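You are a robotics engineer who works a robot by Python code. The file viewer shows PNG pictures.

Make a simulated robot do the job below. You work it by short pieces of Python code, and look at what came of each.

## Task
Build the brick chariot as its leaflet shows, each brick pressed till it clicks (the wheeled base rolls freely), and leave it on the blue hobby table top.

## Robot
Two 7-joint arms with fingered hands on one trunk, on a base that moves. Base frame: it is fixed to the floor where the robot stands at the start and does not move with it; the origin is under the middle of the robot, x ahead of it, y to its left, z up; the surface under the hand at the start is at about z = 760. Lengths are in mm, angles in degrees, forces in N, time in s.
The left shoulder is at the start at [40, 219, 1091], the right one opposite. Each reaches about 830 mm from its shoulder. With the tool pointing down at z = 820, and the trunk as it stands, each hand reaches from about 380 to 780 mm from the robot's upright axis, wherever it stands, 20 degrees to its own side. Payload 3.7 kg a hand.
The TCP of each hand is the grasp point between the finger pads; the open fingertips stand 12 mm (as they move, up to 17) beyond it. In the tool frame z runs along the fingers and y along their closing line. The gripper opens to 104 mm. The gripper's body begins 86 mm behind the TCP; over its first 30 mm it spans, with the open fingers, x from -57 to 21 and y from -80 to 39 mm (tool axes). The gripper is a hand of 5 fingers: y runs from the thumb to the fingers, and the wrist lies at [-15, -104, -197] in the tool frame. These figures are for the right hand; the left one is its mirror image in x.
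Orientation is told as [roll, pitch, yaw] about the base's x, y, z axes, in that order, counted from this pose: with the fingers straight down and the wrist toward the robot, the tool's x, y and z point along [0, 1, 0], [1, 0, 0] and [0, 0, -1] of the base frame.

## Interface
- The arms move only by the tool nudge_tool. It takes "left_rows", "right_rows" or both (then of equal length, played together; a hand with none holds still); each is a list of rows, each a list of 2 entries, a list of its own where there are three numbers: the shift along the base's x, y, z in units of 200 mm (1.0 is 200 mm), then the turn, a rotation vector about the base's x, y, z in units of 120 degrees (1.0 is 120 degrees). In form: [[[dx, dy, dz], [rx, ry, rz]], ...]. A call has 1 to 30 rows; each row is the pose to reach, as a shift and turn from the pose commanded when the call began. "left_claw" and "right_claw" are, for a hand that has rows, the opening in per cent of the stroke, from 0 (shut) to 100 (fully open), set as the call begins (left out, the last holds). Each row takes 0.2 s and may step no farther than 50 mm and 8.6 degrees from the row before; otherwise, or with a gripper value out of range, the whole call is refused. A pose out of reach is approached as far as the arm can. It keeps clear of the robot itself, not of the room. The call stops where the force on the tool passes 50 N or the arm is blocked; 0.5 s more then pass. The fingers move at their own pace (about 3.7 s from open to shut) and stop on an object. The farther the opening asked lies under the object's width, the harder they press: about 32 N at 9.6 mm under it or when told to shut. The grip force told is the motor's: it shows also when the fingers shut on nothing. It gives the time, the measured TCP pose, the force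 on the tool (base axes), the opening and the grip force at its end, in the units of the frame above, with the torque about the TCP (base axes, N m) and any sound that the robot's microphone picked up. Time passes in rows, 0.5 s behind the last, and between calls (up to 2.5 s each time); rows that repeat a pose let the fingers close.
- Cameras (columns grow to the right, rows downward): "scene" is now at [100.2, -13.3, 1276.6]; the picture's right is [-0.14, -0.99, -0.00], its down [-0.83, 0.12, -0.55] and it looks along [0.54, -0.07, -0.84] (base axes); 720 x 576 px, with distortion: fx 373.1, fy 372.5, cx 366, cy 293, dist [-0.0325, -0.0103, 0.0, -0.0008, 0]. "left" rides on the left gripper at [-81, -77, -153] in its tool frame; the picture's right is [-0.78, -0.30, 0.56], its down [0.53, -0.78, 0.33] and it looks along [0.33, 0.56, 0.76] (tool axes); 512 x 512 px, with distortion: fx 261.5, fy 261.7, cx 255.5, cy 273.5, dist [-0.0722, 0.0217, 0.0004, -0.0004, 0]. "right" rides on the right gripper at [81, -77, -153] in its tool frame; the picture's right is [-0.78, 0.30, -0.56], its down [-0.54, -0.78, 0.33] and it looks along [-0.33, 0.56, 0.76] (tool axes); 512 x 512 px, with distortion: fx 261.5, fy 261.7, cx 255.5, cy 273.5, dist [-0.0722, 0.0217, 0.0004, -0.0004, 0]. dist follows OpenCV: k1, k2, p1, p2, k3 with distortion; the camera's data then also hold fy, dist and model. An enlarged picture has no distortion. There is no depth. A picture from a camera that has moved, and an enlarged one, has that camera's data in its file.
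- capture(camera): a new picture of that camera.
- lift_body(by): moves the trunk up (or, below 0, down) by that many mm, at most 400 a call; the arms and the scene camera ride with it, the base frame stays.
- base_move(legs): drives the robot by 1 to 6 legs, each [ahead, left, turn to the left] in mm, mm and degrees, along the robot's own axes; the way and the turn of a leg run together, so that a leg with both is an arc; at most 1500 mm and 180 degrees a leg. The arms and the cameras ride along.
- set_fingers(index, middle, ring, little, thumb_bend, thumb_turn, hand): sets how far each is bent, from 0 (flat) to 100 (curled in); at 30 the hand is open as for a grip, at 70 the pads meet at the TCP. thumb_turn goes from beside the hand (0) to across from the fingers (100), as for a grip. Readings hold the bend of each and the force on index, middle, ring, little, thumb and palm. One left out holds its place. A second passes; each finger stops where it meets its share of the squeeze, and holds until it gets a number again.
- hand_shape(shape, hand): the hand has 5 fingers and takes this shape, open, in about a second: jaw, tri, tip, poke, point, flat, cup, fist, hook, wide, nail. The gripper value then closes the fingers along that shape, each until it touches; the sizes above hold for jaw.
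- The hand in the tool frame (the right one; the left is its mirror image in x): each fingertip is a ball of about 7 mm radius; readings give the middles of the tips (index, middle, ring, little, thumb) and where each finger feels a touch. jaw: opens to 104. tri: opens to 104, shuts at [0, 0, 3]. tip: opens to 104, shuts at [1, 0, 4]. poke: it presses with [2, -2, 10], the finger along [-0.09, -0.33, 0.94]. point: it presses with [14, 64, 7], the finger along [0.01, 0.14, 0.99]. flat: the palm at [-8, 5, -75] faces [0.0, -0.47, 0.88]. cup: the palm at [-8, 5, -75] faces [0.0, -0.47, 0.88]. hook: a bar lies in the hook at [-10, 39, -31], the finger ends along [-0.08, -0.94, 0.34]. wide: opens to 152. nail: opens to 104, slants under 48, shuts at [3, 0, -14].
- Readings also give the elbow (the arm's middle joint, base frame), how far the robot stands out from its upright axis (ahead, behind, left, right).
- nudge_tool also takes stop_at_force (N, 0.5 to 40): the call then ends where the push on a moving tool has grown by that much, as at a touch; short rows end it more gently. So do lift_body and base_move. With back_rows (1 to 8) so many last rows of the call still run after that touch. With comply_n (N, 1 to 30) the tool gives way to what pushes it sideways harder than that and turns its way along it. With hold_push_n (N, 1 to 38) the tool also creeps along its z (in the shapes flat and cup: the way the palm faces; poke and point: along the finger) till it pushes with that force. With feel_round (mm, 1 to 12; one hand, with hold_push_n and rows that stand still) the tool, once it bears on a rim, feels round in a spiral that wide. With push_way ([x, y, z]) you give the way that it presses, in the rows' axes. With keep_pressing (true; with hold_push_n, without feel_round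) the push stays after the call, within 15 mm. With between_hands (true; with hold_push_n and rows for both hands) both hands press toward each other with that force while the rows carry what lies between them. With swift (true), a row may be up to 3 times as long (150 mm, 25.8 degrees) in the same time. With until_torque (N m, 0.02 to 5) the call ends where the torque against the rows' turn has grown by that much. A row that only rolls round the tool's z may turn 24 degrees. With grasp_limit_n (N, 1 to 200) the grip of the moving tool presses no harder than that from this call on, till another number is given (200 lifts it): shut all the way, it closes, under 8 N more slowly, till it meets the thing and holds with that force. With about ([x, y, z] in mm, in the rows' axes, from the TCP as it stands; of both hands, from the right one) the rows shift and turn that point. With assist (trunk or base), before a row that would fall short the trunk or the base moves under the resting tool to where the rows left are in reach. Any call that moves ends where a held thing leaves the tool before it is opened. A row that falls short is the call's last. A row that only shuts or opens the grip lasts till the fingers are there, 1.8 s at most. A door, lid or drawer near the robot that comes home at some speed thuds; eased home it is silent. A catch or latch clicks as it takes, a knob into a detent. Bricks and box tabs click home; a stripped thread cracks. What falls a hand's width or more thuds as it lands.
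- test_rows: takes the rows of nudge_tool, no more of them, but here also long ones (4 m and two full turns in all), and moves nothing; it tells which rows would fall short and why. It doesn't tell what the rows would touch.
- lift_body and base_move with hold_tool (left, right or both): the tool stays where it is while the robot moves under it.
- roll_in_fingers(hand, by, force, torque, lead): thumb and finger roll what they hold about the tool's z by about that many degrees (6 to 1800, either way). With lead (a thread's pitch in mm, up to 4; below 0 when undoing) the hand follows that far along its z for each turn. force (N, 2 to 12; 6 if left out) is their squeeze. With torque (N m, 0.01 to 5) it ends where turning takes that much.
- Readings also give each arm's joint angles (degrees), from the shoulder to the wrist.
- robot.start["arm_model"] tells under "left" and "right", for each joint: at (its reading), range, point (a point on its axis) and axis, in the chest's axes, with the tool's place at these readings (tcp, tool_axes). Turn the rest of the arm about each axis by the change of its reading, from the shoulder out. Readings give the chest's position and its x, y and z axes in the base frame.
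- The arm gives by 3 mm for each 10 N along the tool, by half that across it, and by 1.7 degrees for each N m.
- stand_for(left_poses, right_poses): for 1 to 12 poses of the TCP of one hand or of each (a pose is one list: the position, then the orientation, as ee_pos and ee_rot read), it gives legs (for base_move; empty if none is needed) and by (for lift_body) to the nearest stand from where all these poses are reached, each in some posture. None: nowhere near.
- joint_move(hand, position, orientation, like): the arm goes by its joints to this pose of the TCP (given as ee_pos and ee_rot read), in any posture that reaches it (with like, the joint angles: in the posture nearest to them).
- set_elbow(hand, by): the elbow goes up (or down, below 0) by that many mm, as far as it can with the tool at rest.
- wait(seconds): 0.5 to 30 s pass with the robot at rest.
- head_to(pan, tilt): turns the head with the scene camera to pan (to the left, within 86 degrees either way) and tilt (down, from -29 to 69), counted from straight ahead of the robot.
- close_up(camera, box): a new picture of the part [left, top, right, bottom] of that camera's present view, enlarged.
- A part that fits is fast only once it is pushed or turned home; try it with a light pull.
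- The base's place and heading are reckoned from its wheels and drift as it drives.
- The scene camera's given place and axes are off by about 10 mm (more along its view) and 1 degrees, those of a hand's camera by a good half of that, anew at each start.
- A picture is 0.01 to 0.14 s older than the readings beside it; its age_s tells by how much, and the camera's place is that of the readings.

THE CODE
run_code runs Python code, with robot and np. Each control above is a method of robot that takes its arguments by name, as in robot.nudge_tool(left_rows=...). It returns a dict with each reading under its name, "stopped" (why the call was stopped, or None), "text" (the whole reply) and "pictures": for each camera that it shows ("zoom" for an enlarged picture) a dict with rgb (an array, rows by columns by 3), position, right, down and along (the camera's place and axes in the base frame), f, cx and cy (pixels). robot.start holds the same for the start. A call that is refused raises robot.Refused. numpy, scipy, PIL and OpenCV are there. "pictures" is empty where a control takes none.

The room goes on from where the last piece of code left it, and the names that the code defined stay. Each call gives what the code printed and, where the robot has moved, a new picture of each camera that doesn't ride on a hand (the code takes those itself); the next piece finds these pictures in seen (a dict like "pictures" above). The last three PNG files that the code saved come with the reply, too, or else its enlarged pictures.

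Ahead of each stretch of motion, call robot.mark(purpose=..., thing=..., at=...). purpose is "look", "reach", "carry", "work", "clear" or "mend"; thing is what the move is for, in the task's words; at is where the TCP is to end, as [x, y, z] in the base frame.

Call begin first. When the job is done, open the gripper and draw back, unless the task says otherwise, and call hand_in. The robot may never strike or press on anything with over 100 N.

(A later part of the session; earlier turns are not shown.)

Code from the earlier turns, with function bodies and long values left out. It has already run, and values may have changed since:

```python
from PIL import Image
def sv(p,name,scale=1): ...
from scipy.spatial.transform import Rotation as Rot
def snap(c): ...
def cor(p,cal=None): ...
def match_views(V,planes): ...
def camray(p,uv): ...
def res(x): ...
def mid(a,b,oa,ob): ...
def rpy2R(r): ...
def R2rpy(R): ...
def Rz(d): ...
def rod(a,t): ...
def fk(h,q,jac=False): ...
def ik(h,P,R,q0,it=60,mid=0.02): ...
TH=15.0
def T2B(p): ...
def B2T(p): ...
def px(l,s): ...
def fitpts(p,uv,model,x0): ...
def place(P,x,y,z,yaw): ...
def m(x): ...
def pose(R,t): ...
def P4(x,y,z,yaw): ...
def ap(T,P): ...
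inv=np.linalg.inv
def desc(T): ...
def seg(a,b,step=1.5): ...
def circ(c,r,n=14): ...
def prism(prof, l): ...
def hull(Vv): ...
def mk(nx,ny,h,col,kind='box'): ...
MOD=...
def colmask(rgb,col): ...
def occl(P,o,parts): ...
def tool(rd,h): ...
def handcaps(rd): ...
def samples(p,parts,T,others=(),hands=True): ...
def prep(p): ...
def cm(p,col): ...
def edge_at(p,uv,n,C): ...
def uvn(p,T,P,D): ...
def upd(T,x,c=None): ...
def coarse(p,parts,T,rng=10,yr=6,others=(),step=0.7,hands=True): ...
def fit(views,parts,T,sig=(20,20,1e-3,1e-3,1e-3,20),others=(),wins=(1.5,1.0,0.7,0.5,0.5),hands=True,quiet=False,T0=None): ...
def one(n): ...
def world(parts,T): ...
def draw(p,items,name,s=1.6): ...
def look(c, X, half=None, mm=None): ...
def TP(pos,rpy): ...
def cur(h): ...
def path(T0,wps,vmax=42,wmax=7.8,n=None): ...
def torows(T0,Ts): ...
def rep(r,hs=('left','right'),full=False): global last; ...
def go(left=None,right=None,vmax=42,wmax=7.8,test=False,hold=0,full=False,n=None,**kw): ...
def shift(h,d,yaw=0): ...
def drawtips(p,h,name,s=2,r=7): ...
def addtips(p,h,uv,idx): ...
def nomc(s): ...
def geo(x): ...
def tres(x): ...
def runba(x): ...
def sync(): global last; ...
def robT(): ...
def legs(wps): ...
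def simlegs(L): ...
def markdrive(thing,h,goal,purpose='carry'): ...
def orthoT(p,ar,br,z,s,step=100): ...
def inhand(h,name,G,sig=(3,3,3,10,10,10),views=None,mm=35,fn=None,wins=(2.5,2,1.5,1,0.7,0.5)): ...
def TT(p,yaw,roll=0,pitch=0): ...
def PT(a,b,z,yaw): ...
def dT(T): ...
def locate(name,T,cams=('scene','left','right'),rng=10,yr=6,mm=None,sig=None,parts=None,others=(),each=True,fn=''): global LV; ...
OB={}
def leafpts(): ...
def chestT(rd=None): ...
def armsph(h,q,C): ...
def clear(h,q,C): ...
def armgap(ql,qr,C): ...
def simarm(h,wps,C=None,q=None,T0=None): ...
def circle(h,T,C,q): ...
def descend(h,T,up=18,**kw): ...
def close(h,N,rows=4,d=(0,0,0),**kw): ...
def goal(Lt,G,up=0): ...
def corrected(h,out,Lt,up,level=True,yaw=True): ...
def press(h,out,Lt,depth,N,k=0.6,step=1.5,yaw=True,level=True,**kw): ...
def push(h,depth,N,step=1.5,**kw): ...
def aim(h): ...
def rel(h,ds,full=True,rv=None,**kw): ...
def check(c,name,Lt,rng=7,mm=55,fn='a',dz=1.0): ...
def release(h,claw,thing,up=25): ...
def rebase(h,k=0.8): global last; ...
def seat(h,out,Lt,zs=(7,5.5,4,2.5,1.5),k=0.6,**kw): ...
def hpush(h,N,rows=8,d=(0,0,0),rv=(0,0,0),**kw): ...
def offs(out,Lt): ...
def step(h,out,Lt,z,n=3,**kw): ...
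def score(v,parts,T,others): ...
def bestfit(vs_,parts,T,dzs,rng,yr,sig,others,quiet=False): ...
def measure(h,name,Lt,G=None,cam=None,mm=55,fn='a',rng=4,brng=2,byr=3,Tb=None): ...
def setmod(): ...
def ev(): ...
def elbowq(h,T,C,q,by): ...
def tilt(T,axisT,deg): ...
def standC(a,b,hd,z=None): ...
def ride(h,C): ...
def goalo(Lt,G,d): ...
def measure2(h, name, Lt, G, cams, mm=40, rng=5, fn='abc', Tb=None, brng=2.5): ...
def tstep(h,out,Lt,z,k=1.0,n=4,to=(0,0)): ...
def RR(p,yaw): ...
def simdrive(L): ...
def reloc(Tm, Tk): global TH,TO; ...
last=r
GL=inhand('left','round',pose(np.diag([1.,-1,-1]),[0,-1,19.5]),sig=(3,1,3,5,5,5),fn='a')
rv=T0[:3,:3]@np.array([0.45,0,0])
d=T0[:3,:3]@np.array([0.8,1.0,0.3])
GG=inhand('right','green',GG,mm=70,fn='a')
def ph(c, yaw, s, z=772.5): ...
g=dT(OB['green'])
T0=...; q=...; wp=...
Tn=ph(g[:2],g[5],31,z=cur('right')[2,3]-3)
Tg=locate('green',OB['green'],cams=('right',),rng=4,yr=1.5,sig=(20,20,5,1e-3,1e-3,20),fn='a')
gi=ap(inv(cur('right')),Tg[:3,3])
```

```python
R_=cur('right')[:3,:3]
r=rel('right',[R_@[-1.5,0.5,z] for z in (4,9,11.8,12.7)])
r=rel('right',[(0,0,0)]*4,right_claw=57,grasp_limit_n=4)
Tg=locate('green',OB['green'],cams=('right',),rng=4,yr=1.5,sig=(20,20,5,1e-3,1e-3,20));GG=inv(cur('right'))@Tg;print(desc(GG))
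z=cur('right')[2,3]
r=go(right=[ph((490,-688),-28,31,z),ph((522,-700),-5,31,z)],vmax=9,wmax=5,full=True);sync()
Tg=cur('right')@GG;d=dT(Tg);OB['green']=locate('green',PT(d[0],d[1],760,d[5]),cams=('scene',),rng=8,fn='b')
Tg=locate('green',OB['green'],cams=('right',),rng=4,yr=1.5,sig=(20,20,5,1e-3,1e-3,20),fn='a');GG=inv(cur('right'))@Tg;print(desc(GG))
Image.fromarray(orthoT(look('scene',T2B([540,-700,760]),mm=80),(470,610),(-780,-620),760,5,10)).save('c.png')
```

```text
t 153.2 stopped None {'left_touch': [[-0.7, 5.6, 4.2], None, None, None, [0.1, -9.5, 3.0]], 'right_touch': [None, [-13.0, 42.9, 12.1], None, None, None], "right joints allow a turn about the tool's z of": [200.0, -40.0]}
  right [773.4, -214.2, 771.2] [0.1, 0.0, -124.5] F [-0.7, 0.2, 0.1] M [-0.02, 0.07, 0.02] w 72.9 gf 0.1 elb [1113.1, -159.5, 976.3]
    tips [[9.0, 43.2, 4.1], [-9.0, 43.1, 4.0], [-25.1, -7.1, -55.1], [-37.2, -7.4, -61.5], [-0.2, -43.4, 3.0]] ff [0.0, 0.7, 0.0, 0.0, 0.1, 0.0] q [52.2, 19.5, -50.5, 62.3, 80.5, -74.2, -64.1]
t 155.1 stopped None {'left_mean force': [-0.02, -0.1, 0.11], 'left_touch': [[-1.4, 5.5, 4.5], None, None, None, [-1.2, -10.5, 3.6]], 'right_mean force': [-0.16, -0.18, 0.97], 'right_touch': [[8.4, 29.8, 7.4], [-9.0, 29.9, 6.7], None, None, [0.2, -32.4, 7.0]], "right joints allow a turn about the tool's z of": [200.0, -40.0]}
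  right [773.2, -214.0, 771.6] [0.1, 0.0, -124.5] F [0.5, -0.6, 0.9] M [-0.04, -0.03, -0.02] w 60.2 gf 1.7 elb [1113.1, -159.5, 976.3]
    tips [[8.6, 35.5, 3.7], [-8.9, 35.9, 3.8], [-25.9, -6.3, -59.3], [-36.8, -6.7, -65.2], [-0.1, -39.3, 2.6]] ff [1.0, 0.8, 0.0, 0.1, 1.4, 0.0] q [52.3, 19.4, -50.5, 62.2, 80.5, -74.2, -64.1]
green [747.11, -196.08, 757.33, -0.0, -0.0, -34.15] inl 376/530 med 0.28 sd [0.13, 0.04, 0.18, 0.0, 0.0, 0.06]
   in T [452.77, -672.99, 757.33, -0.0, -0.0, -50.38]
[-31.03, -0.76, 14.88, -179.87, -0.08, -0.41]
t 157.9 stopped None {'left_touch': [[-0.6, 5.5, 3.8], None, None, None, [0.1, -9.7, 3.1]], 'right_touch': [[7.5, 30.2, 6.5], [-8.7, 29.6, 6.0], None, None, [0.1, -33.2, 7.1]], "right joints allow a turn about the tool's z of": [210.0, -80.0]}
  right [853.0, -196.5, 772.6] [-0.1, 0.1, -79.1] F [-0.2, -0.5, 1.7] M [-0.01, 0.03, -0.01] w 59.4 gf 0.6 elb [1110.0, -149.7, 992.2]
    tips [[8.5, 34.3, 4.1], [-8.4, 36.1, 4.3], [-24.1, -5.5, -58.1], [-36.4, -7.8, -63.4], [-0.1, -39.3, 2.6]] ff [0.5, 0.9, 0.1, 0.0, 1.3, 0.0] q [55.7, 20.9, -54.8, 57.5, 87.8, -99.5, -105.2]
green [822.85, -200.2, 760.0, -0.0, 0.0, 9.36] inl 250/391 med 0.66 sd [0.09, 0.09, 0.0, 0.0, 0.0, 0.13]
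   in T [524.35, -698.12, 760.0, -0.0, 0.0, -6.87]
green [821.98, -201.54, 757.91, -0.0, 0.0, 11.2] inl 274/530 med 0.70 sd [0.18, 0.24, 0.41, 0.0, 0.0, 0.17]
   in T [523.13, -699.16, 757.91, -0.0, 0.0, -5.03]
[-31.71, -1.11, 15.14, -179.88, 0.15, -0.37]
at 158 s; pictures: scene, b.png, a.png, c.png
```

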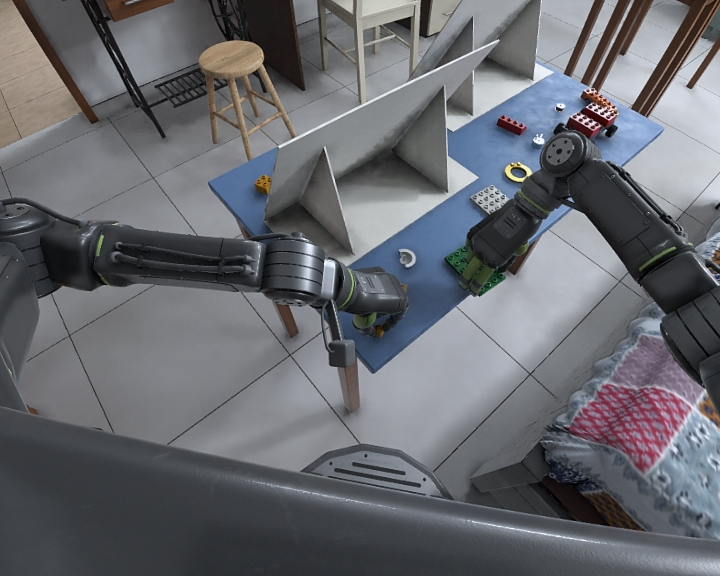

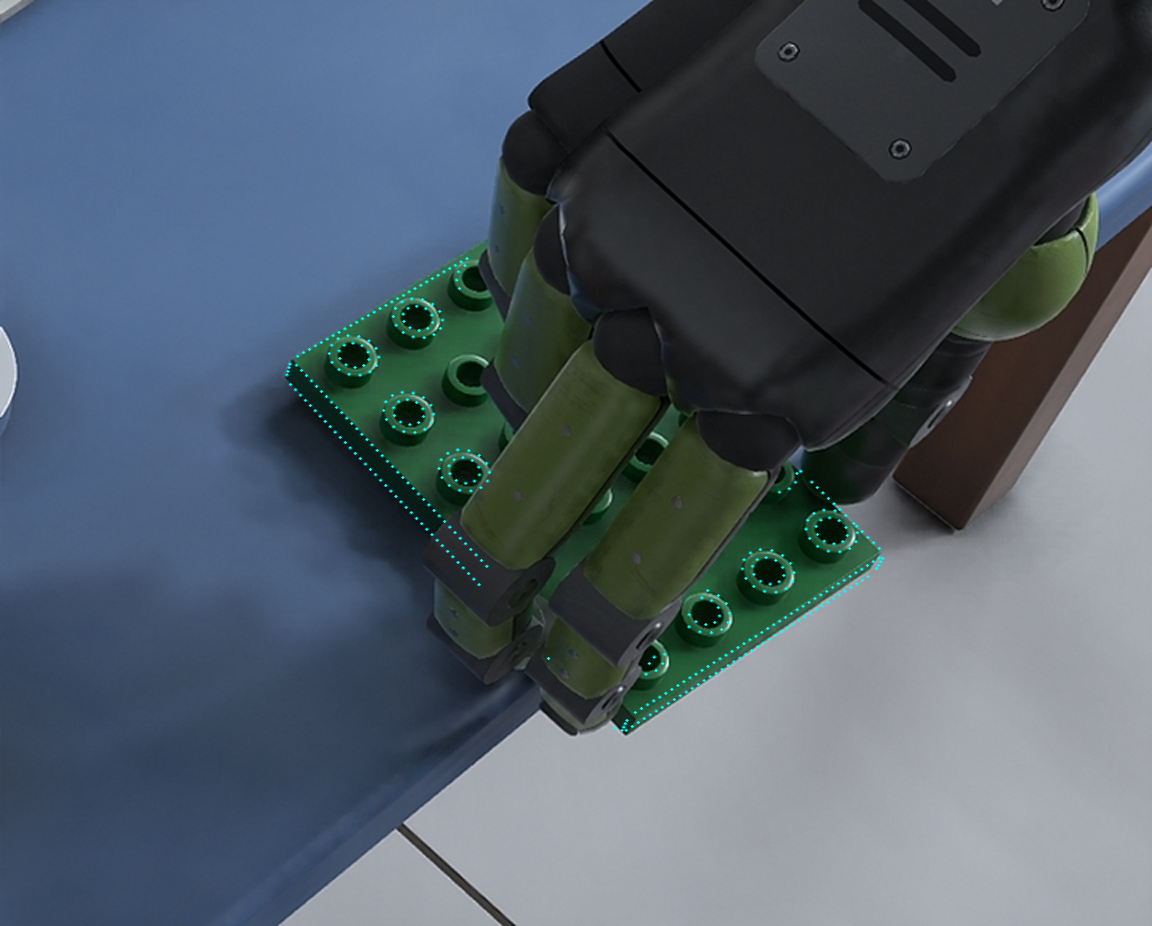

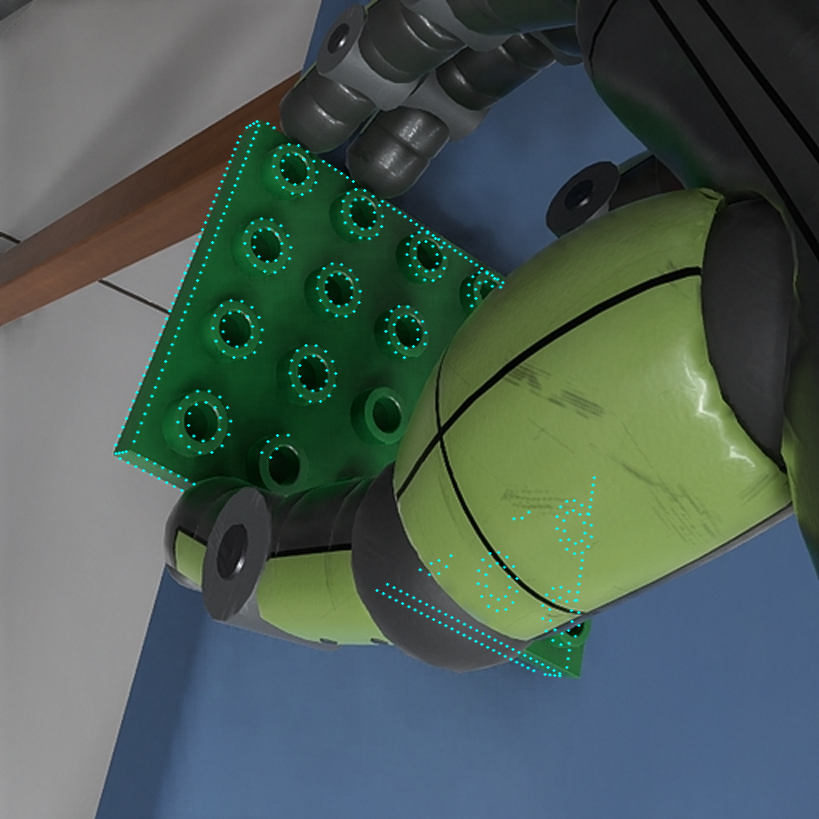

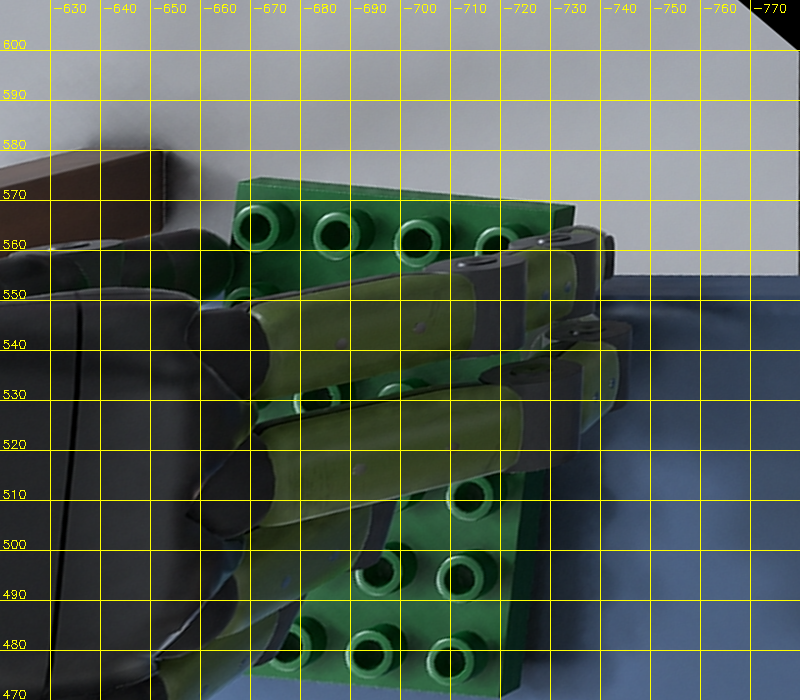

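```python
p=dT(cur('right'));print(p)
r=go(right=TT([p[0]+12.5,p[1]+3,p[2]],270.5),n=5,full=True);sync()
OB['green']=locate('green',PT(537,-698,760,-1),cams=('scene',),rng=8,yr=4.5,fn='b')
Tg=locate('green',OB['green'],cams=('right',),rng=4,yr=3,sig=(20,20,5,1e-3,1e-3,20));GG=inv(cur('right'))@Tg;print(desc(GG));print(B2T(ap(cur('right'),last['right_fingertips'])).round(1))
```

```text
[554.63, -703.23, 772.97, 179.88, 0.15, -5.4]
t 159.6 stopped stopped in row 5 (right hand): the held thing left the tool; the commanded pose is now the measured one {'left_touch': [[-1.3, 5.9, 3.5], None, None, None, [0.1, -9.7, 2.9]], "right joints allow a turn about the tool's z of": [210.0, -70.0], 'stopped in row 5 (right hand)': 'the held thing left the tool; the commanded pose is now the measured one'}
  right [862.9, -190.8, 772.4] [0.3, 0.0, -73.2] F [-0.9, -0.4, -0.3] M [0.01, 0.01, 0.0] w 59.3 gf 0.1 elb [1111.1, -147.2, 992.7]
    tips [[7.9, 36.3, 4.0], [-8.4, 36.1, 4.3], [-24.7, -6.4, -55.5], [-35.5, -7.7, -61.8], [0.3, -38.7, 2.5]] ff [0.0, 0.1, 0.1, 0.0, 0.2, 0.0] q [56.4, 21.1, -56.0, 56.9, 87.4, -102.6, -110.4]
green [831.43, -195.15, 760.0, -0.0, 0.0, 9.44] inl 170/373 med 0.44 sd [0.1, 0.09, 0.0, 0.0, 0.0, 0.16]
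   in T [533.99, -695.66, 760.0, -0.0, 0.0, -6.79]
green [833.3, -193.21, 761.03, 0.0, 0.0, 14.6] inl 178/546 med 0.79 sd [0.22, 0.34, 0.56, 0.0, 0.0, 0.23]
   in T [536.33, -694.32, 761.03, 0.0, 0.0, -1.63]
[-30.71, -4.28, 11.72, 179.96, -0.22, 2.16]
[[ 575.3 -734.6  768.9]
 [ 559.  -734.5  768.5]
 [ 542.1 -692.2  828.3]
 [ 531.2 -691.   834.5]
 [ 567.  -659.6  770.4]]
at 160 s; pictures: scene, b.png
```

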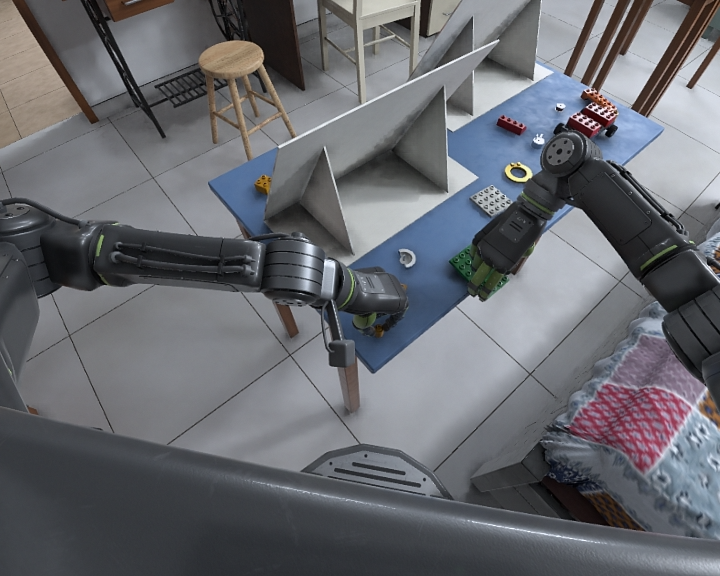

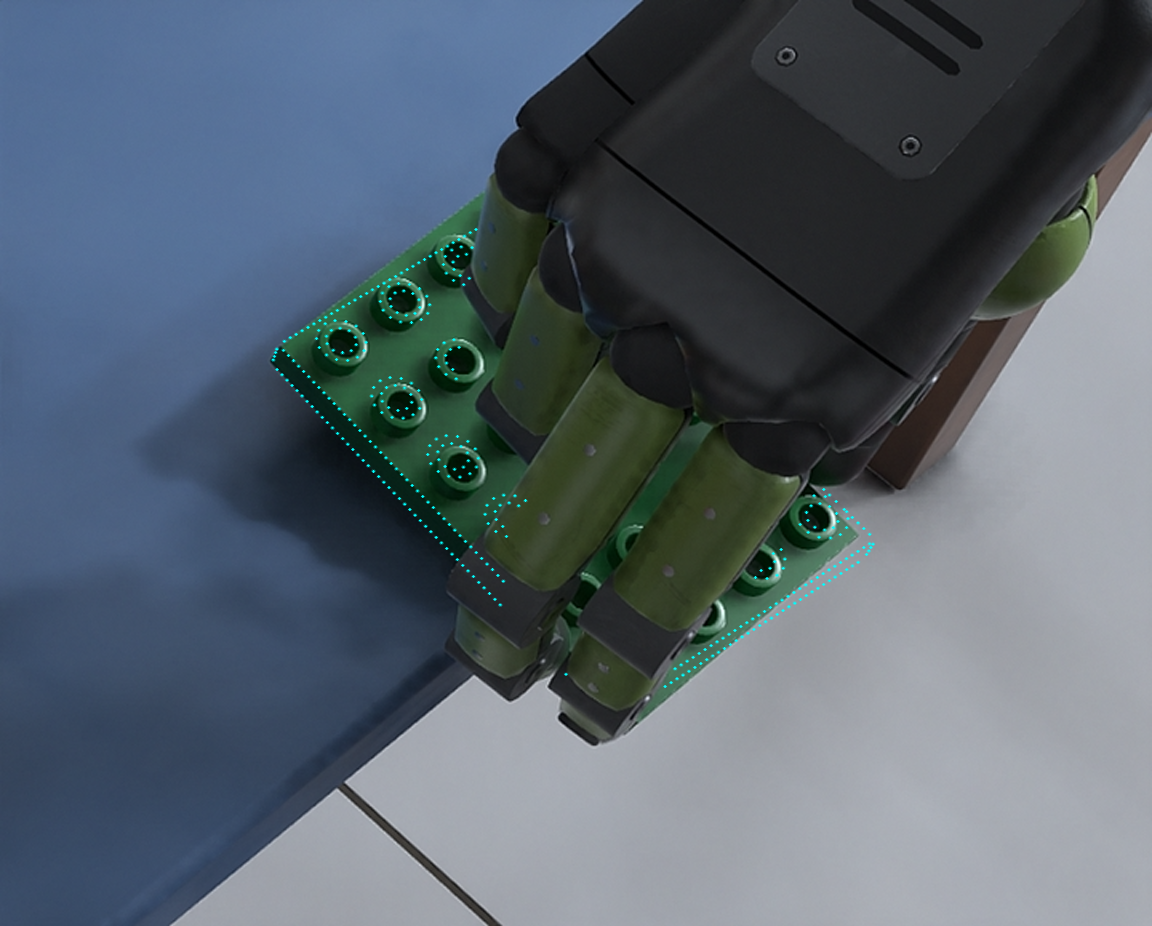

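```python
v=look('right',T2B([545,-697,762]),mm=65);vs=look('scene',T2B([537,-697,762]),mm=70);R_=[]
for ti in(0,3,6,9,12,15):
    T=PT(549,-697,759,0)@pose(Rot.from_euler('y',ti,degrees=True).as_matrix(),[0,0,0])@P4(-13,0,0,0)
    T=bestfit([v],one('green'),T,(-1.5,0.5),5,3,(10,10,5,5,5,10),(),quiet=True);R_.append((score(v,one('green'),T,()),T));print(ti,round(R_[-1][0],2),dT(T))
Tg=max(R_,key=lambda r:r[0])[1];draw(v,[(one('green'),Tg)],'a.png');T2=bestfit([vs],one('green'),Tg,(0,1.5),4,1.5,(10,10,1,3,3,10),());print(dT(T2));draw(vs,[(one('green'),T2)],'b.png',1.3)
```

```text
0 1.37 [534.39, -695.94, 759.32, 0.78, 2.13, -0.4]
3 1.76 [532.11, -697.29, 759.05, -0.46, 7.73, -0.37]
6 2.22 [532.14, -697.23, 761.86, -0.47, 11.27, -0.11]
9 2.22 [532.14, -697.23, 761.86, -0.47, 11.28, -0.11]
12 2.22 [532.14, -697.23, 761.86, -0.47, 11.27, -0.11]
15 2.22 [532.14, -697.23, 761.86, -0.47, 11.27, -0.11]
green [830.59, -196.53, 761.09, -0.45, 10.54, 15.99] inl 344/385 med 0.31 sd [0.18, 0.26, 0.38, 0.27, 0.21, 0.13]
[532.8, -696.76, 761.09, -0.45, 10.54, -0.24]
at 160 s; pictures: a.png, b.png
```

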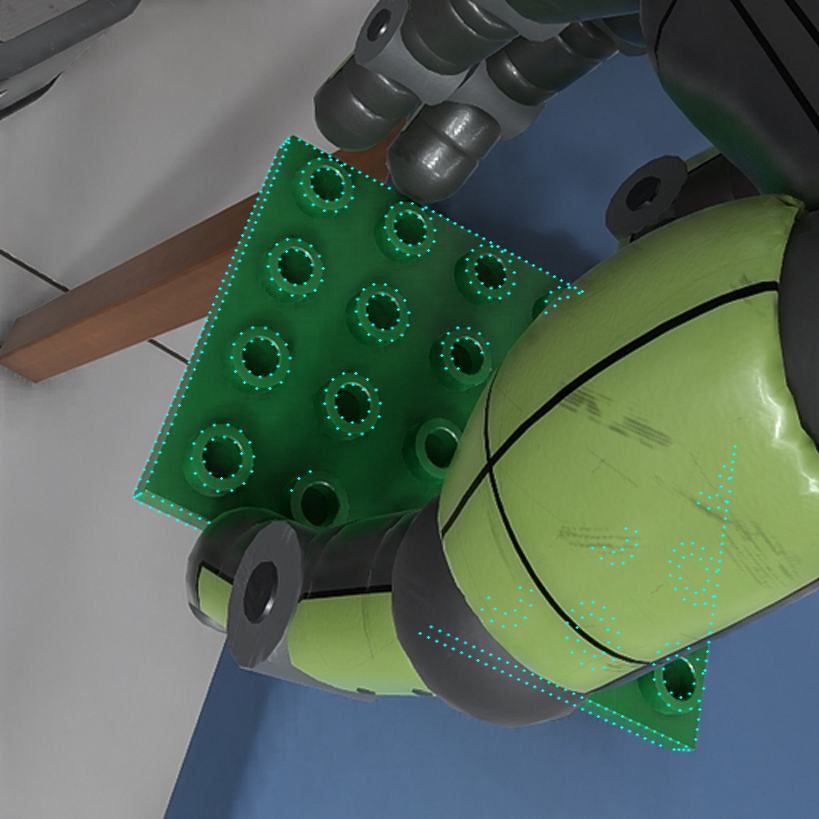

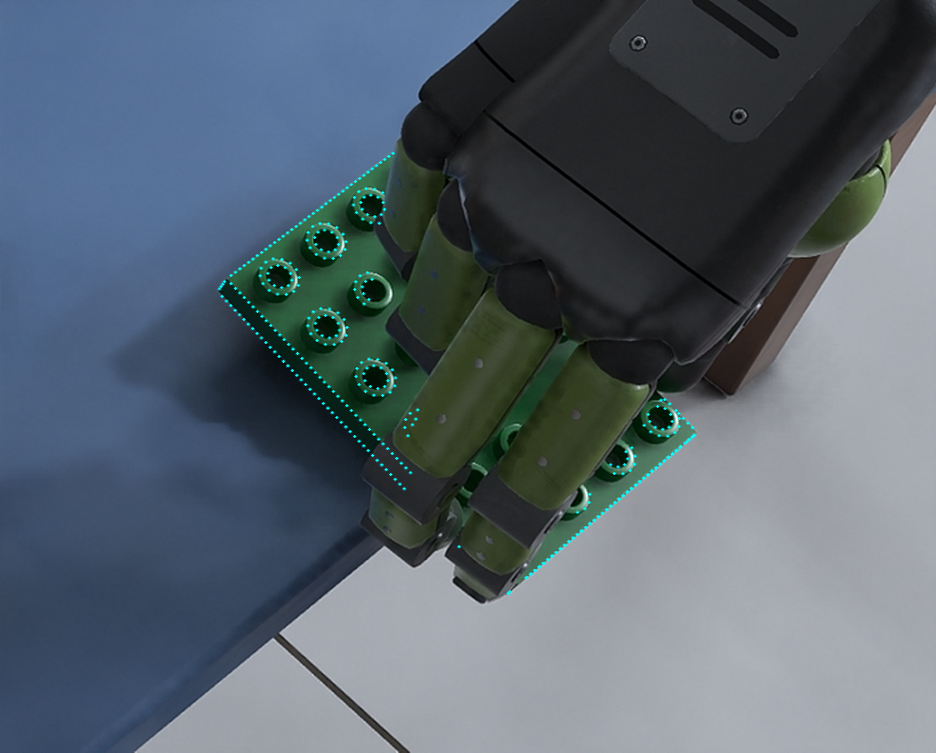

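```python
r=rel('right',[(0,0,0)]*3,right_claw=67)
OB['green']=locate('green',PT(533,-697,760,0),cams=('scene',),rng=6,yr=3)
Tg=locate('green',PT(533,-697,758.5,0),cams=('right',),rng=5,yr=3,sig=(20,20,5,2,2,20),fn='a');GG=inv(cur('right'))@Tg;print(desc(GG));print(B2T(ap(cur('right'),last['right_fingertips'])).round(1))
```

```text
t 160.6 stopped None {'left_mean force': [-0.21, -0.02, 0.19], 'left_touch': [[-0.9, 6.3, 4.0], None, None, None, [-0.4, -10.1, 3.6]], 'right_mean force': [0.0, -0.02, 0.07], "right joints allow a turn about the tool's z of": [210.0, -70.0]}
  right [862.8, -190.9, 772.4] [0.3, 0.0, -73.2] F [0.2, -0.2, 0.9] M [0.03, 0.01, 0.04] w 69.2 gf 0.0 elb [1111.1, -147.2, 992.7]
    tips [[7.7, 40.9, 4.2], [-8.7, 42.2, 4.5], [-24.7, -6.4, -55.5], [-35.5, -7.7, -61.8], [0.4, -43.3, 3.0]] ff [0.0, 0.1, 0.0, 0.1, 0.1, 0.0] q [56.4, 21.1, -56.0, 56.9, 87.4, -102.6, -110.4]
green [831.24, -197.85, 760.0, -0.0, -0.0, 15.94] inl 330/402 med 0.73 sd [0.08, 0.1, 0.0, 0.0, 0.0, 0.16]
   in T [533.05, -698.2, 760.0, -0.0, -0.0, -0.29]
green [829.6, -197.76, 758.11, -0.53, 0.5, 16.03] inl 362/537 med 0.41 sd [0.13, 0.18, 0.24, 0.23, 0.19, 0.09]
   in T [531.51, -697.66, 758.11, -0.53, 0.5, -0.2]
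[-35.4, -1.06, 14.65, 179.45, -0.71, 0.72]
[[ 575.  -739.2  768.7]
 [ 558.6 -740.7  768.3]
 [ 541.9 -692.2  828.3]
 [ 531.1 -691.   834.6]
 [ 566.9 -655.1  769.9]]
at 161 s; pictures: scene, a.png
```

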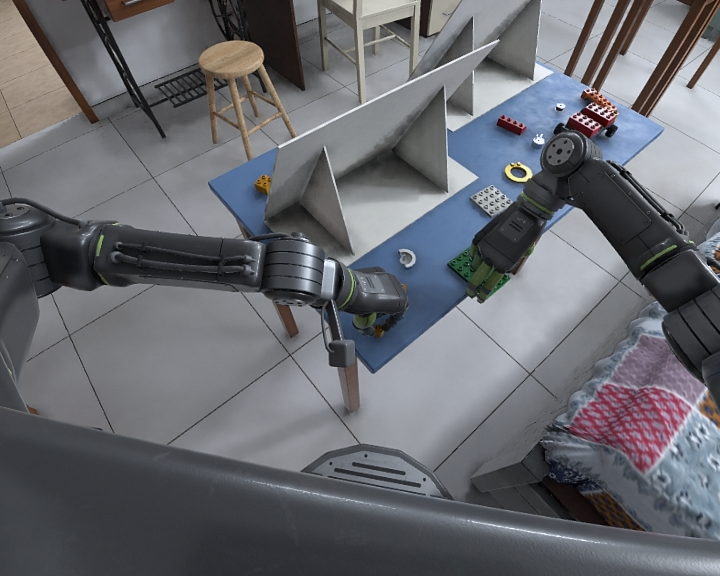

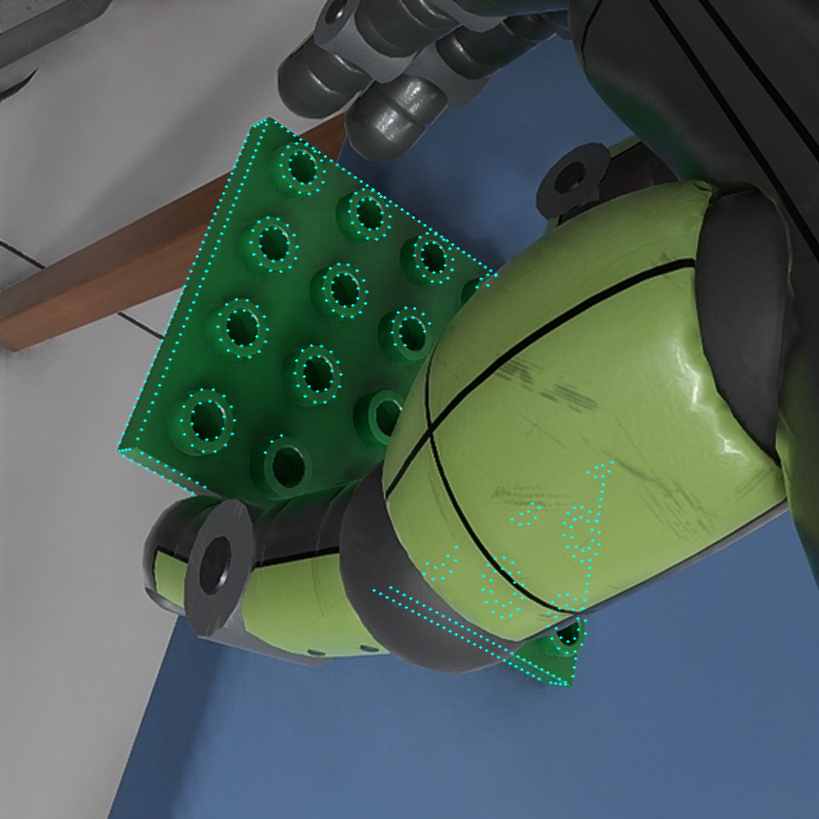

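```python
R_=cur('right')[:3,:3]
r=rel('right',[R_@[-1.0,0.3,z] for z in (2.5,5,6.3,6.7)])
Tg=locate('green',PT(533,-697,758.5,0),cams=('right',),rng=5,yr=3,sig=(20,20,5,2,2,20),fn='a');GG=inv(cur('right'))@Tg;print(desc(GG));print(B2T(ap(cur('right'),last['right_fingertips'])).round(1))
```

```text
t 161.8 stopped None {'left_touch': [[-1.2, 5.7, 3.8], None, None, None, [-0.2, -9.4, 3.0]], "right joints allow a turn about the tool's z of": [210.0, -70.0]}
  right [862.5, -191.0, 766.4] [0.3, 0.1, -73.2] F [-0.7, -0.4, -0.2] M [0.04, -0.01, 0.02] w 69.2 gf 0.0 elb [1107.4, -149.7, 989.2]
    tips [[7.7, 40.9, 4.2], [-8.7, 42.2, 4.5], [-24.7, -6.4, -55.5], [-35.5, -7.7, -61.8], [0.4, -43.3, 3.0]] ff [0.0, 0.0, 0.0, 0.0, 0.0, 0.1] q [56.1, 20.5, -56.2, 56.0, 87.0, -102.0, -111.0]
green [829.34, -197.73, 758.18, -0.64, 0.57, 15.91] inl 357/539 med 0.41 sd [0.12, 0.17, 0.21, 0.23, 0.17, 0.09]
   in T [531.27, -697.55, 758.18, -0.64, 0.57, -0.32]
[-34.22, -2.05, 8.45, 179.39, -0.77, 0.72]
[[ 573.5 -740.2  762.6]
 [ 557.1 -741.6  762.2]
 [ 540.5 -693.1  822.2]
 [ 529.7 -691.9  828.4]
 [ 565.6 -656.1  763.7]]
at 162 s; pictures: scene, a.png
```

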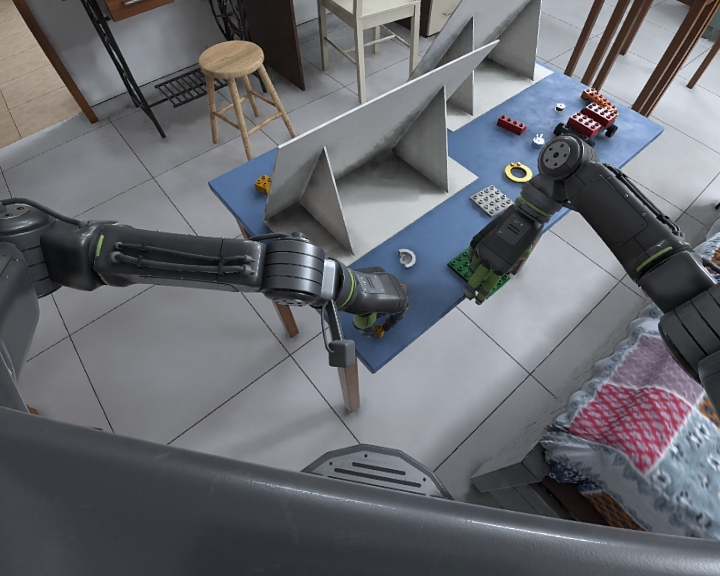

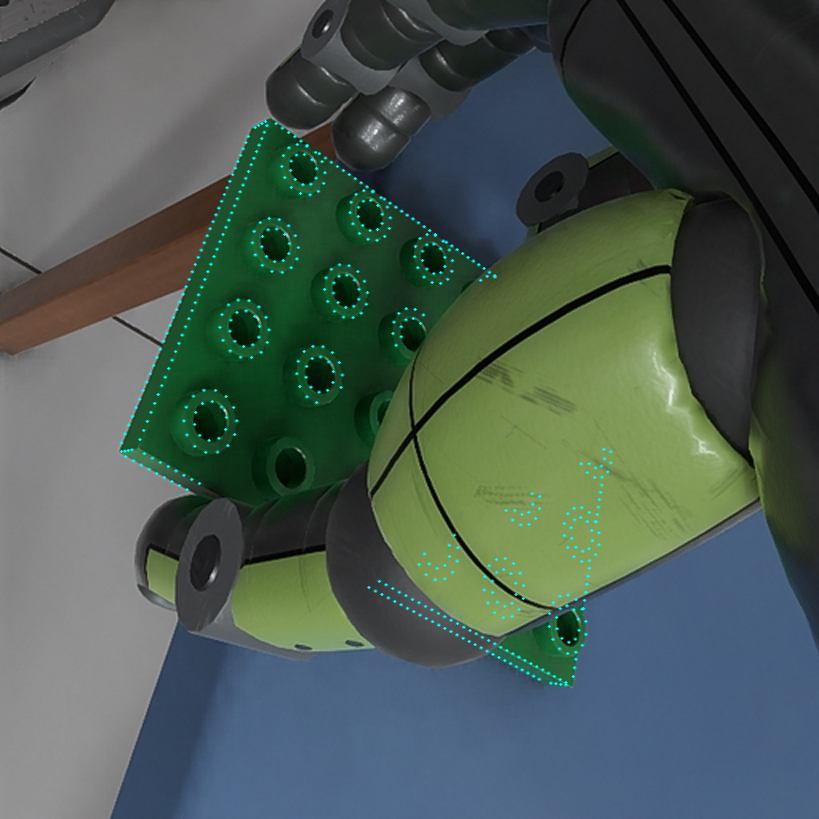

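```python
r=close('right',10,rows=5,d=(0,0,-0.3))
def inh(h,name,G,mm=60,fn='a',rng=4,yr=3):
    T=cur(h)@G;v=look(h,ap(T,[0,0,MOD[name]['h']/2]),mm=mm);T=bestfit([v],one(name),T,(-1.5,0,1.5),rng,yr,(5,5,5,8,8,8),());G=inv(cur(h))@T;print('   G',desc(G))
    if fn: draw(v,[(one(name),T)],fn+'.png')
    return G
GG=inh('right','green',GG,fn='b')
if r['right_gripper_force']>7:
    robot.mark(purpose="carry",thing="green plate",at=(cur('right')[:3,3]+Rz(TH)@[-50,0,22]).round(1).tolist())
    r=rel('right',[Rz(TH)@np.array(d) for d in((0,0,3),(0,0,8),(-3,0,13),(-14,0,18),(-30,0,21),(-44,0,22),(-50,0,22))])
    GG=inh('right','green',GG)
```

```text
t 163.6 stopped None {'left_mean force': [-0.16, -0.03, 0.21], 'left_touch': [[-0.9, 5.3, 5.1], None, None, None, [0.5, -10.6, 2.4]], 'right_mean force': [-0.05, -0.02, 0.14], 'right_touch': [[8.7, 31.1, 4.1], [-8.7, 30.6, 4.1], None, None, [0.5, -33.6, 2.9]], "right joints allow a turn about the tool's z of": [220.0, -70.0]}
  right [862.6, -191.0, 766.4] [0.3, 0.0, -73.2] F [0.6, -0.2, -0.8] M [-0.02, 0.0, -0.01] w 57.8 gf 9.8 elb [1107.4, -149.7, 989.2]
    tips [[8.5, 36.3, 3.9], [-10.0, 34.8, 4.4], [-24.2, -6.9, -63.4], [-35.3, -7.4, -68.5], [0.4, -38.3, 2.7]] ff [5.4, 5.0, 0.0, 0.1, 10.0, 0.0] q [56.1, 20.5, -56.2, 55.9, 87.0, -102.0, -111.1]
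green [829.05, -198.69, 758.31, -0.52, 0.63, 14.77] inl 333/527 med 0.40 sd [0.11, 0.15, 0.19, 0.19, 0.14, 0.08]
   G [-34.84, -1.08, 8.35, 179.51, -0.84, 1.87]
t 165.4 stopped None {'left_touch': [[-1.1, 6.2, 3.4], None, None, None, [0.0, -9.4, 2.7]], 'right_touch': [[9.1, 31.1, 4.1], [-9.5, 29.4, 3.4], None, None, [-0.8, -33.6, 2.6]], "right joints allow a turn about the tool's z of": [210.0, -60.0]}
  right [815.1, -204.9, 786.9] [0.3, 0.0, -73.2] F [0.2, 0.2, -0.4] M [0.0, -0.01, 0.01] w 57.8 gf 9.7 elb [1058.1, -176.6, 1018.0]
    tips [[8.9, 36.0, 4.1], [-10.0, 34.8, 4.4], [-25.0, -3.7, -66.2], [-37.6, -5.4, -70.8], [0.4, -38.3, 2.7]] ff [5.1, 4.8, 0.0, 0.0, 9.9, 0.0] q [62.9, 10.8, -56.7, 41.3, 85.6, -102.9, -114.1]
green [781.07, -214.61, 778.11, -0.44, -0.82, 15.14] inl 336/521 med 0.45 sd [0.13, 0.16, 0.21, 0.21, 0.16, 0.09]
   G [-35.09, -0.97, 9.19, 179.6, 0.6, 1.54]
at 165 s; pictures: scene, b.png, a.png
```

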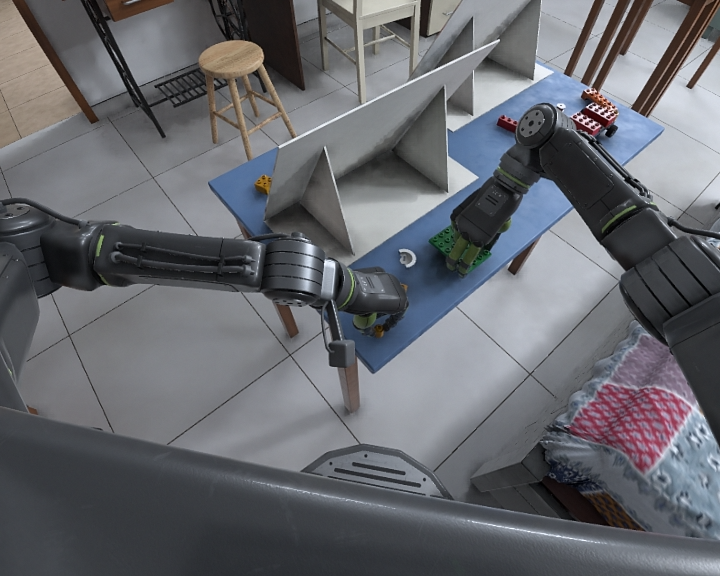

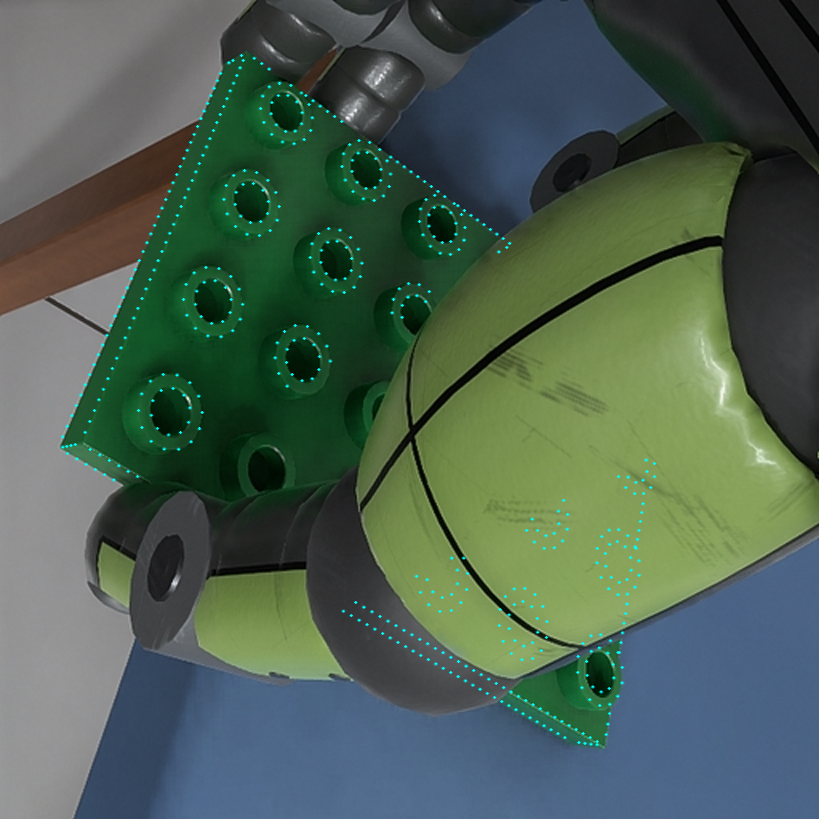

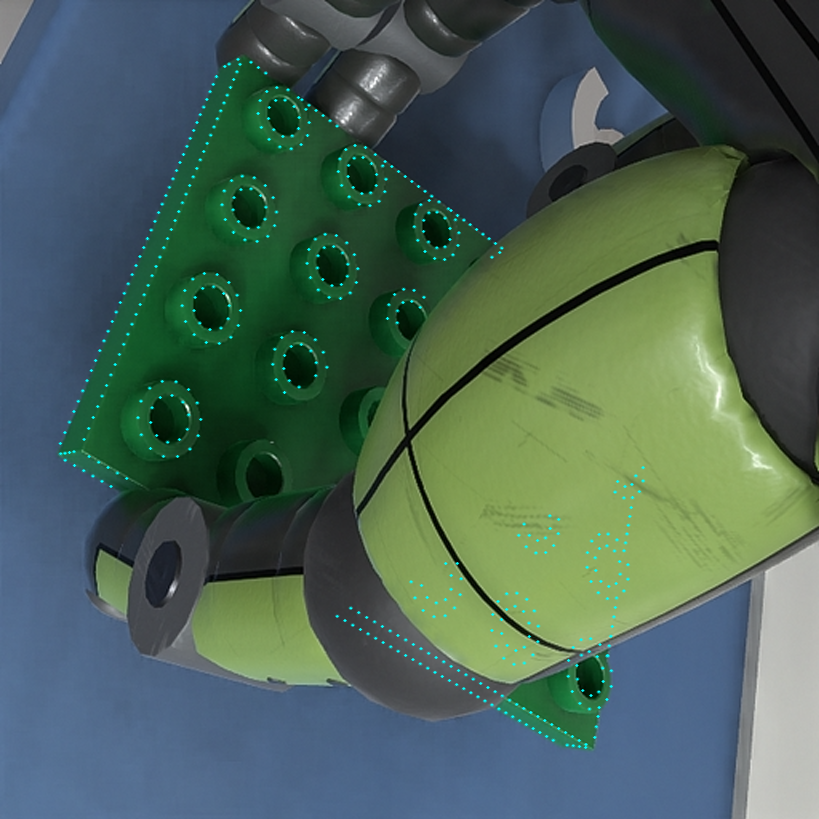

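```python
r=rep(robot.wait(seconds=5),['right'],True);sync();GG=inh('right','green',GG,fn='')
wr=[TT([530,-700,900],250),TT([600,-730,1050],200),RR([400,-190,1110],35)];wl=[shift('left',[0,0,60]),TT([490,-950,1050],85),RR([400,190,1125],-35)]
qr=simarm('right',wr);ql=simarm('left',wl)
```

```text
t 170.4 stopped None {'left_mean force': [0.01, 0.03, -0.12], 'left_touch': [[-1.4, 6.2, 3.2], None, None, None, [-0.1, -8.6, 3.0]], 'right_mean force': [0.0, -0.03, -0.07], 'right_touch': [[8.8, 31.4, 3.9], [-9.7, 30.7, 3.9], None, None, [0.0, -32.9, 2.4]]}
  right [815.0, -205.3, 786.9] [0.3, 0.1, -73.2] F [0.4, -0.4, -0.5] M [-0.03, -0.01, -0.02] w 58.0 gf 10.0 elb [1053.9, -177.7, 1011.7]
    tips [[8.7, 34.7, 3.9], [-10.0, 34.8, 4.4], [-25.0, -3.7, -66.2], [-37.6, -5.4, -70.8], [0.4, -38.3, 2.7]] ff [4.9, 5.2, 0.0, 0.1, 10.1, 0.1] q [62.8, 10.9, -56.7, 41.5, 85.6, -102.8, -114.0]
green [781.12, -214.81, 778.8, -0.69, 0.21, 15.21] inl 334/521 med 0.43 sd [0.12, 0.16, 0.2, 0.2, 0.15, 0.08]
   G [-34.94, -1.08, 8.46, 179.31, -0.38, 1.47]
right err 0 clear 131 elbowT [ 958. -681. 1104.] q [  72.   52.  -31.  124.   85. -101.   27.]
left err 0 clear 83 elbowT [  253. -1319.  1183.] q [ 99.  61. -63. 122.  95. -84.  28.]
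at 170 s; pictures: scene, 718_zoom.png
```

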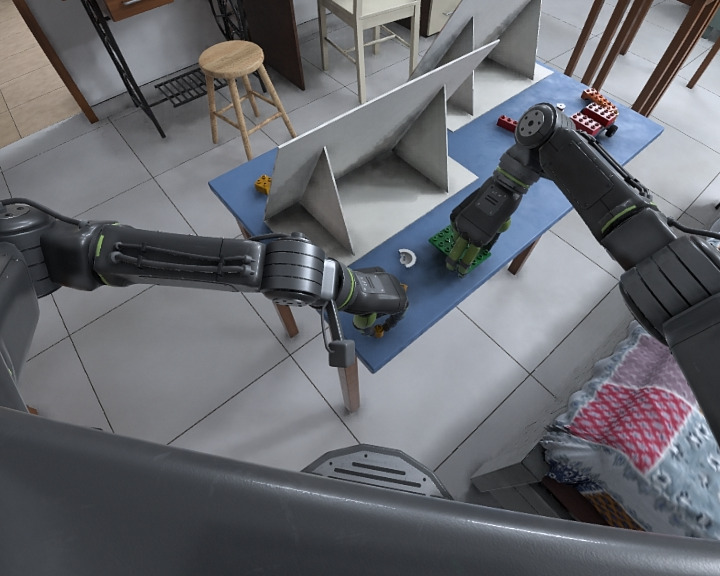

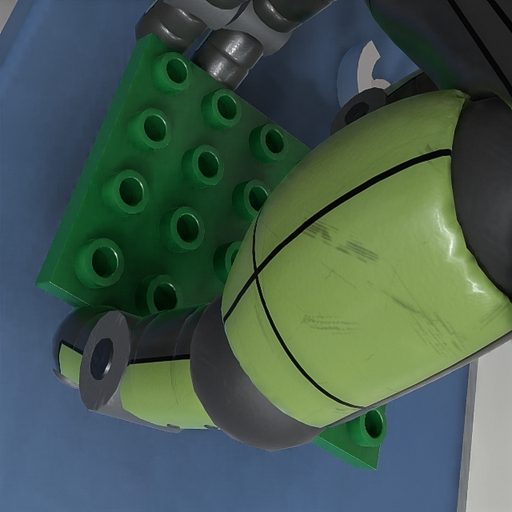

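```python
robot.mark(purpose="carry",thing="green plate and second round brick",at=wr[-1][:3,3].round().tolist())
r=go(left=wl,right=wr,vmax=34,wmax=7,full=True);sync()
GG=inh('right','green',GG,fn='');GL=inhand('left','round',GL,sig=(3,1,3,5,5,5))
if abs(GG[2,3]-8.6)<2.5 and r['left_gripper_force']>7:
    Lg=legs([(500,-1330,90),(80,-1330,90),(-370,-880,0),(-370,-80,0),(80,380,-90)]);simdrive(Lg)
    markdrive('green plate and second round brick','right',(540,365,-103))
    r=rep(robot.base_move(legs=Lg),full=True);print(robT());sync()
    GG=inh('right','green',GG,fn='');GL=inhand('left','round',GL,sig=(3,1,3,5,5,5))
    Image.fromarray(orthoT(cor(snap('scene')),(-50,650),(-700,100),760,1.3,50)).save('a.png')
```

```text
t 174.5 stopped None {'left_touch': [[-2.3, 5.4, 4.1], None, None, None, [-1.1, -10.4, 2.5]], 'right_touch': [[9.7, 31.7, 3.4], [-8.5, 29.7, 3.9], None, None, [0.4, -33.4, 2.9]], "left joints allow a turn about the tool's z of": [180.0, -170.0], "right joints allow a turn about the tool's z of": [170.0, -180.0]}
  left [744.7, -513.4, 1125.2] [0.0, 0.4, 111.2] F [0.3, -0.7, 0.4] M [-0.01, -0.01, 0.0] w 10.4 gf 10.0 elb [739.3, -870.1, 1184.5]
    tips [[-1.6, 10.1, 4.1], [9.0, -2.1, -57.2], [25.7, -3.9, -65.6], [37.3, -5.1, -69.7], [-0.7, -15.6, 3.3]] ff [9.9, 0.0, 0.1, 0.0, 10.0, 0.0] q [98.4, 61.7, -62.1, 121.9, 95.5, -84.9, 28.3]
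  right [955.1, -197.0, 1109.6] [-0.1, 0.2, -178.9] F [-0.6, -0.3, 1.0] M [-0.01, 0.01, 0.01] w 58.0 gf 9.9 elb [1240.7, -62.1, 1111.5]
    tips [[8.7, 34.7, 3.9], [-10.0, 34.8, 4.4], [-25.0, -3.7, -66.2], [-37.6, -5.4, -70.8], [0.4, -38.3, 2.7]] ff [4.8, 5.1, 0.0, 0.0, 10.1, 0.0] q [73.9, 52.6, -33.7, 123.7, 86.0, -99.8, 28.1]
green [955.49, -162.07, 1101.5, -0.27, 0.01, -90.44] inl 336/523 med 0.40 sd [0.12, 0.15, 0.2, 0.16, 0.16, 0.08]
   G [-34.45, -1.55, 7.9, 179.59, 0.13, 1.51]
round [745.24, -513.12, 1106.79, 0.41, -0.2, -158.81] inl 63/79 med 0.55 sd [0.55, 0.27, 0.99, 0.42, 0.5, 0.0]
   in hand [-0.6  -2.21 19.  ] up in tool [-0.004  0.006 -1.   ] x in tool [ 1.     0.    -0.004]
legs [[-70.6, 310.0, -39.9], [-0.0, 420.0, 0.0], [-0.0, 706.9, -90.0], [0.0, 800.0, 0.0], [-7.9, 714.7, -90.0]] min to table legs [402. 399. 617. 359.] to top 293.0 a -370.0 757.0 b -1330.0 380.0
arms clear 69 extent [ -472. -1389.] [1000.  475.]
t 191.0 stopped None {'left_touch': [[-2.2, 6.4, 3.6], None, None, None, [-1.1, -9.0, 2.7]], 'right_touch': [[9.1, 31.1, 4.3], [-7.3, 31.4, 3.8], None, None, [-0.7, -33.3, 2.6]], 'cut short': 'leg 3, 5'}
  left [419.7, 369.7, 1124.1] [0.0, 0.3, -110.2] F [0.1, 0.6, -0.2] M [-0.01, -0.02, -0.01] w 10.4 gf 9.4 elb [659.8, 634.8, 1185.6]
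    tips [[-1.6, 10.1, 4.1], [9.0, -2.1, -57.2], [25.7, -3.9, -65.6], [37.3, -5.1, -69.7], [-1.8, -15.7, 2.5]] ff [9.3, 0.1, 0.1, 0.1, 9.3, 0.0] q [98.4, 61.7, -62.1, 121.9, 95.4, -84.8, 28.3]
  right [52.5, 273.4, 1108.8] [-0.2, 0.2, -40.3] F [-0.8, 0.1, -0.3] M [0.01, -0.04, 0.02] w 57.2 gf 9.9 elb [-253.3, 357.8, 1113.2]
    tips [[8.7, 34.7, 3.9], [-9.0, 35.7, 3.7], [-25.0, -3.7, -66.2], [-37.6, -5.4, -70.8], [0.4, -38.3, 2.7]] ff [4.5, 5.3, 0.0, 0.0, 9.8, 0.0] q [73.9, 52.5, -33.7, 123.7, 86.1, -99.9, 28.0]
[117.82655471 363.92765801 -91.43      ]
green [28.51, 247.12, 1099.6, 0.42, -0.01, 48.5] inl 327/524 med 0.45 sd [0.05, 0.18, 0.2, 0.22, 0.16, 0.09]
   G [-34.69, -0.71, 8.19, -179.75, -0.03, 1.2]
round [418.0, 372.83, 1106.2, 1.62, 0.12, -20.14] inl 70/81 med 0.31 sd [0.16, 0.35, 0.61, 0.35, 0.26, 0.0]
   in hand [-1.39 -1.7  19.38] up in tool [ 0.004  0.025 -1.   ] x in tool [1.    0.    0.004]
at 191 s; pictures: scene, a.png
```

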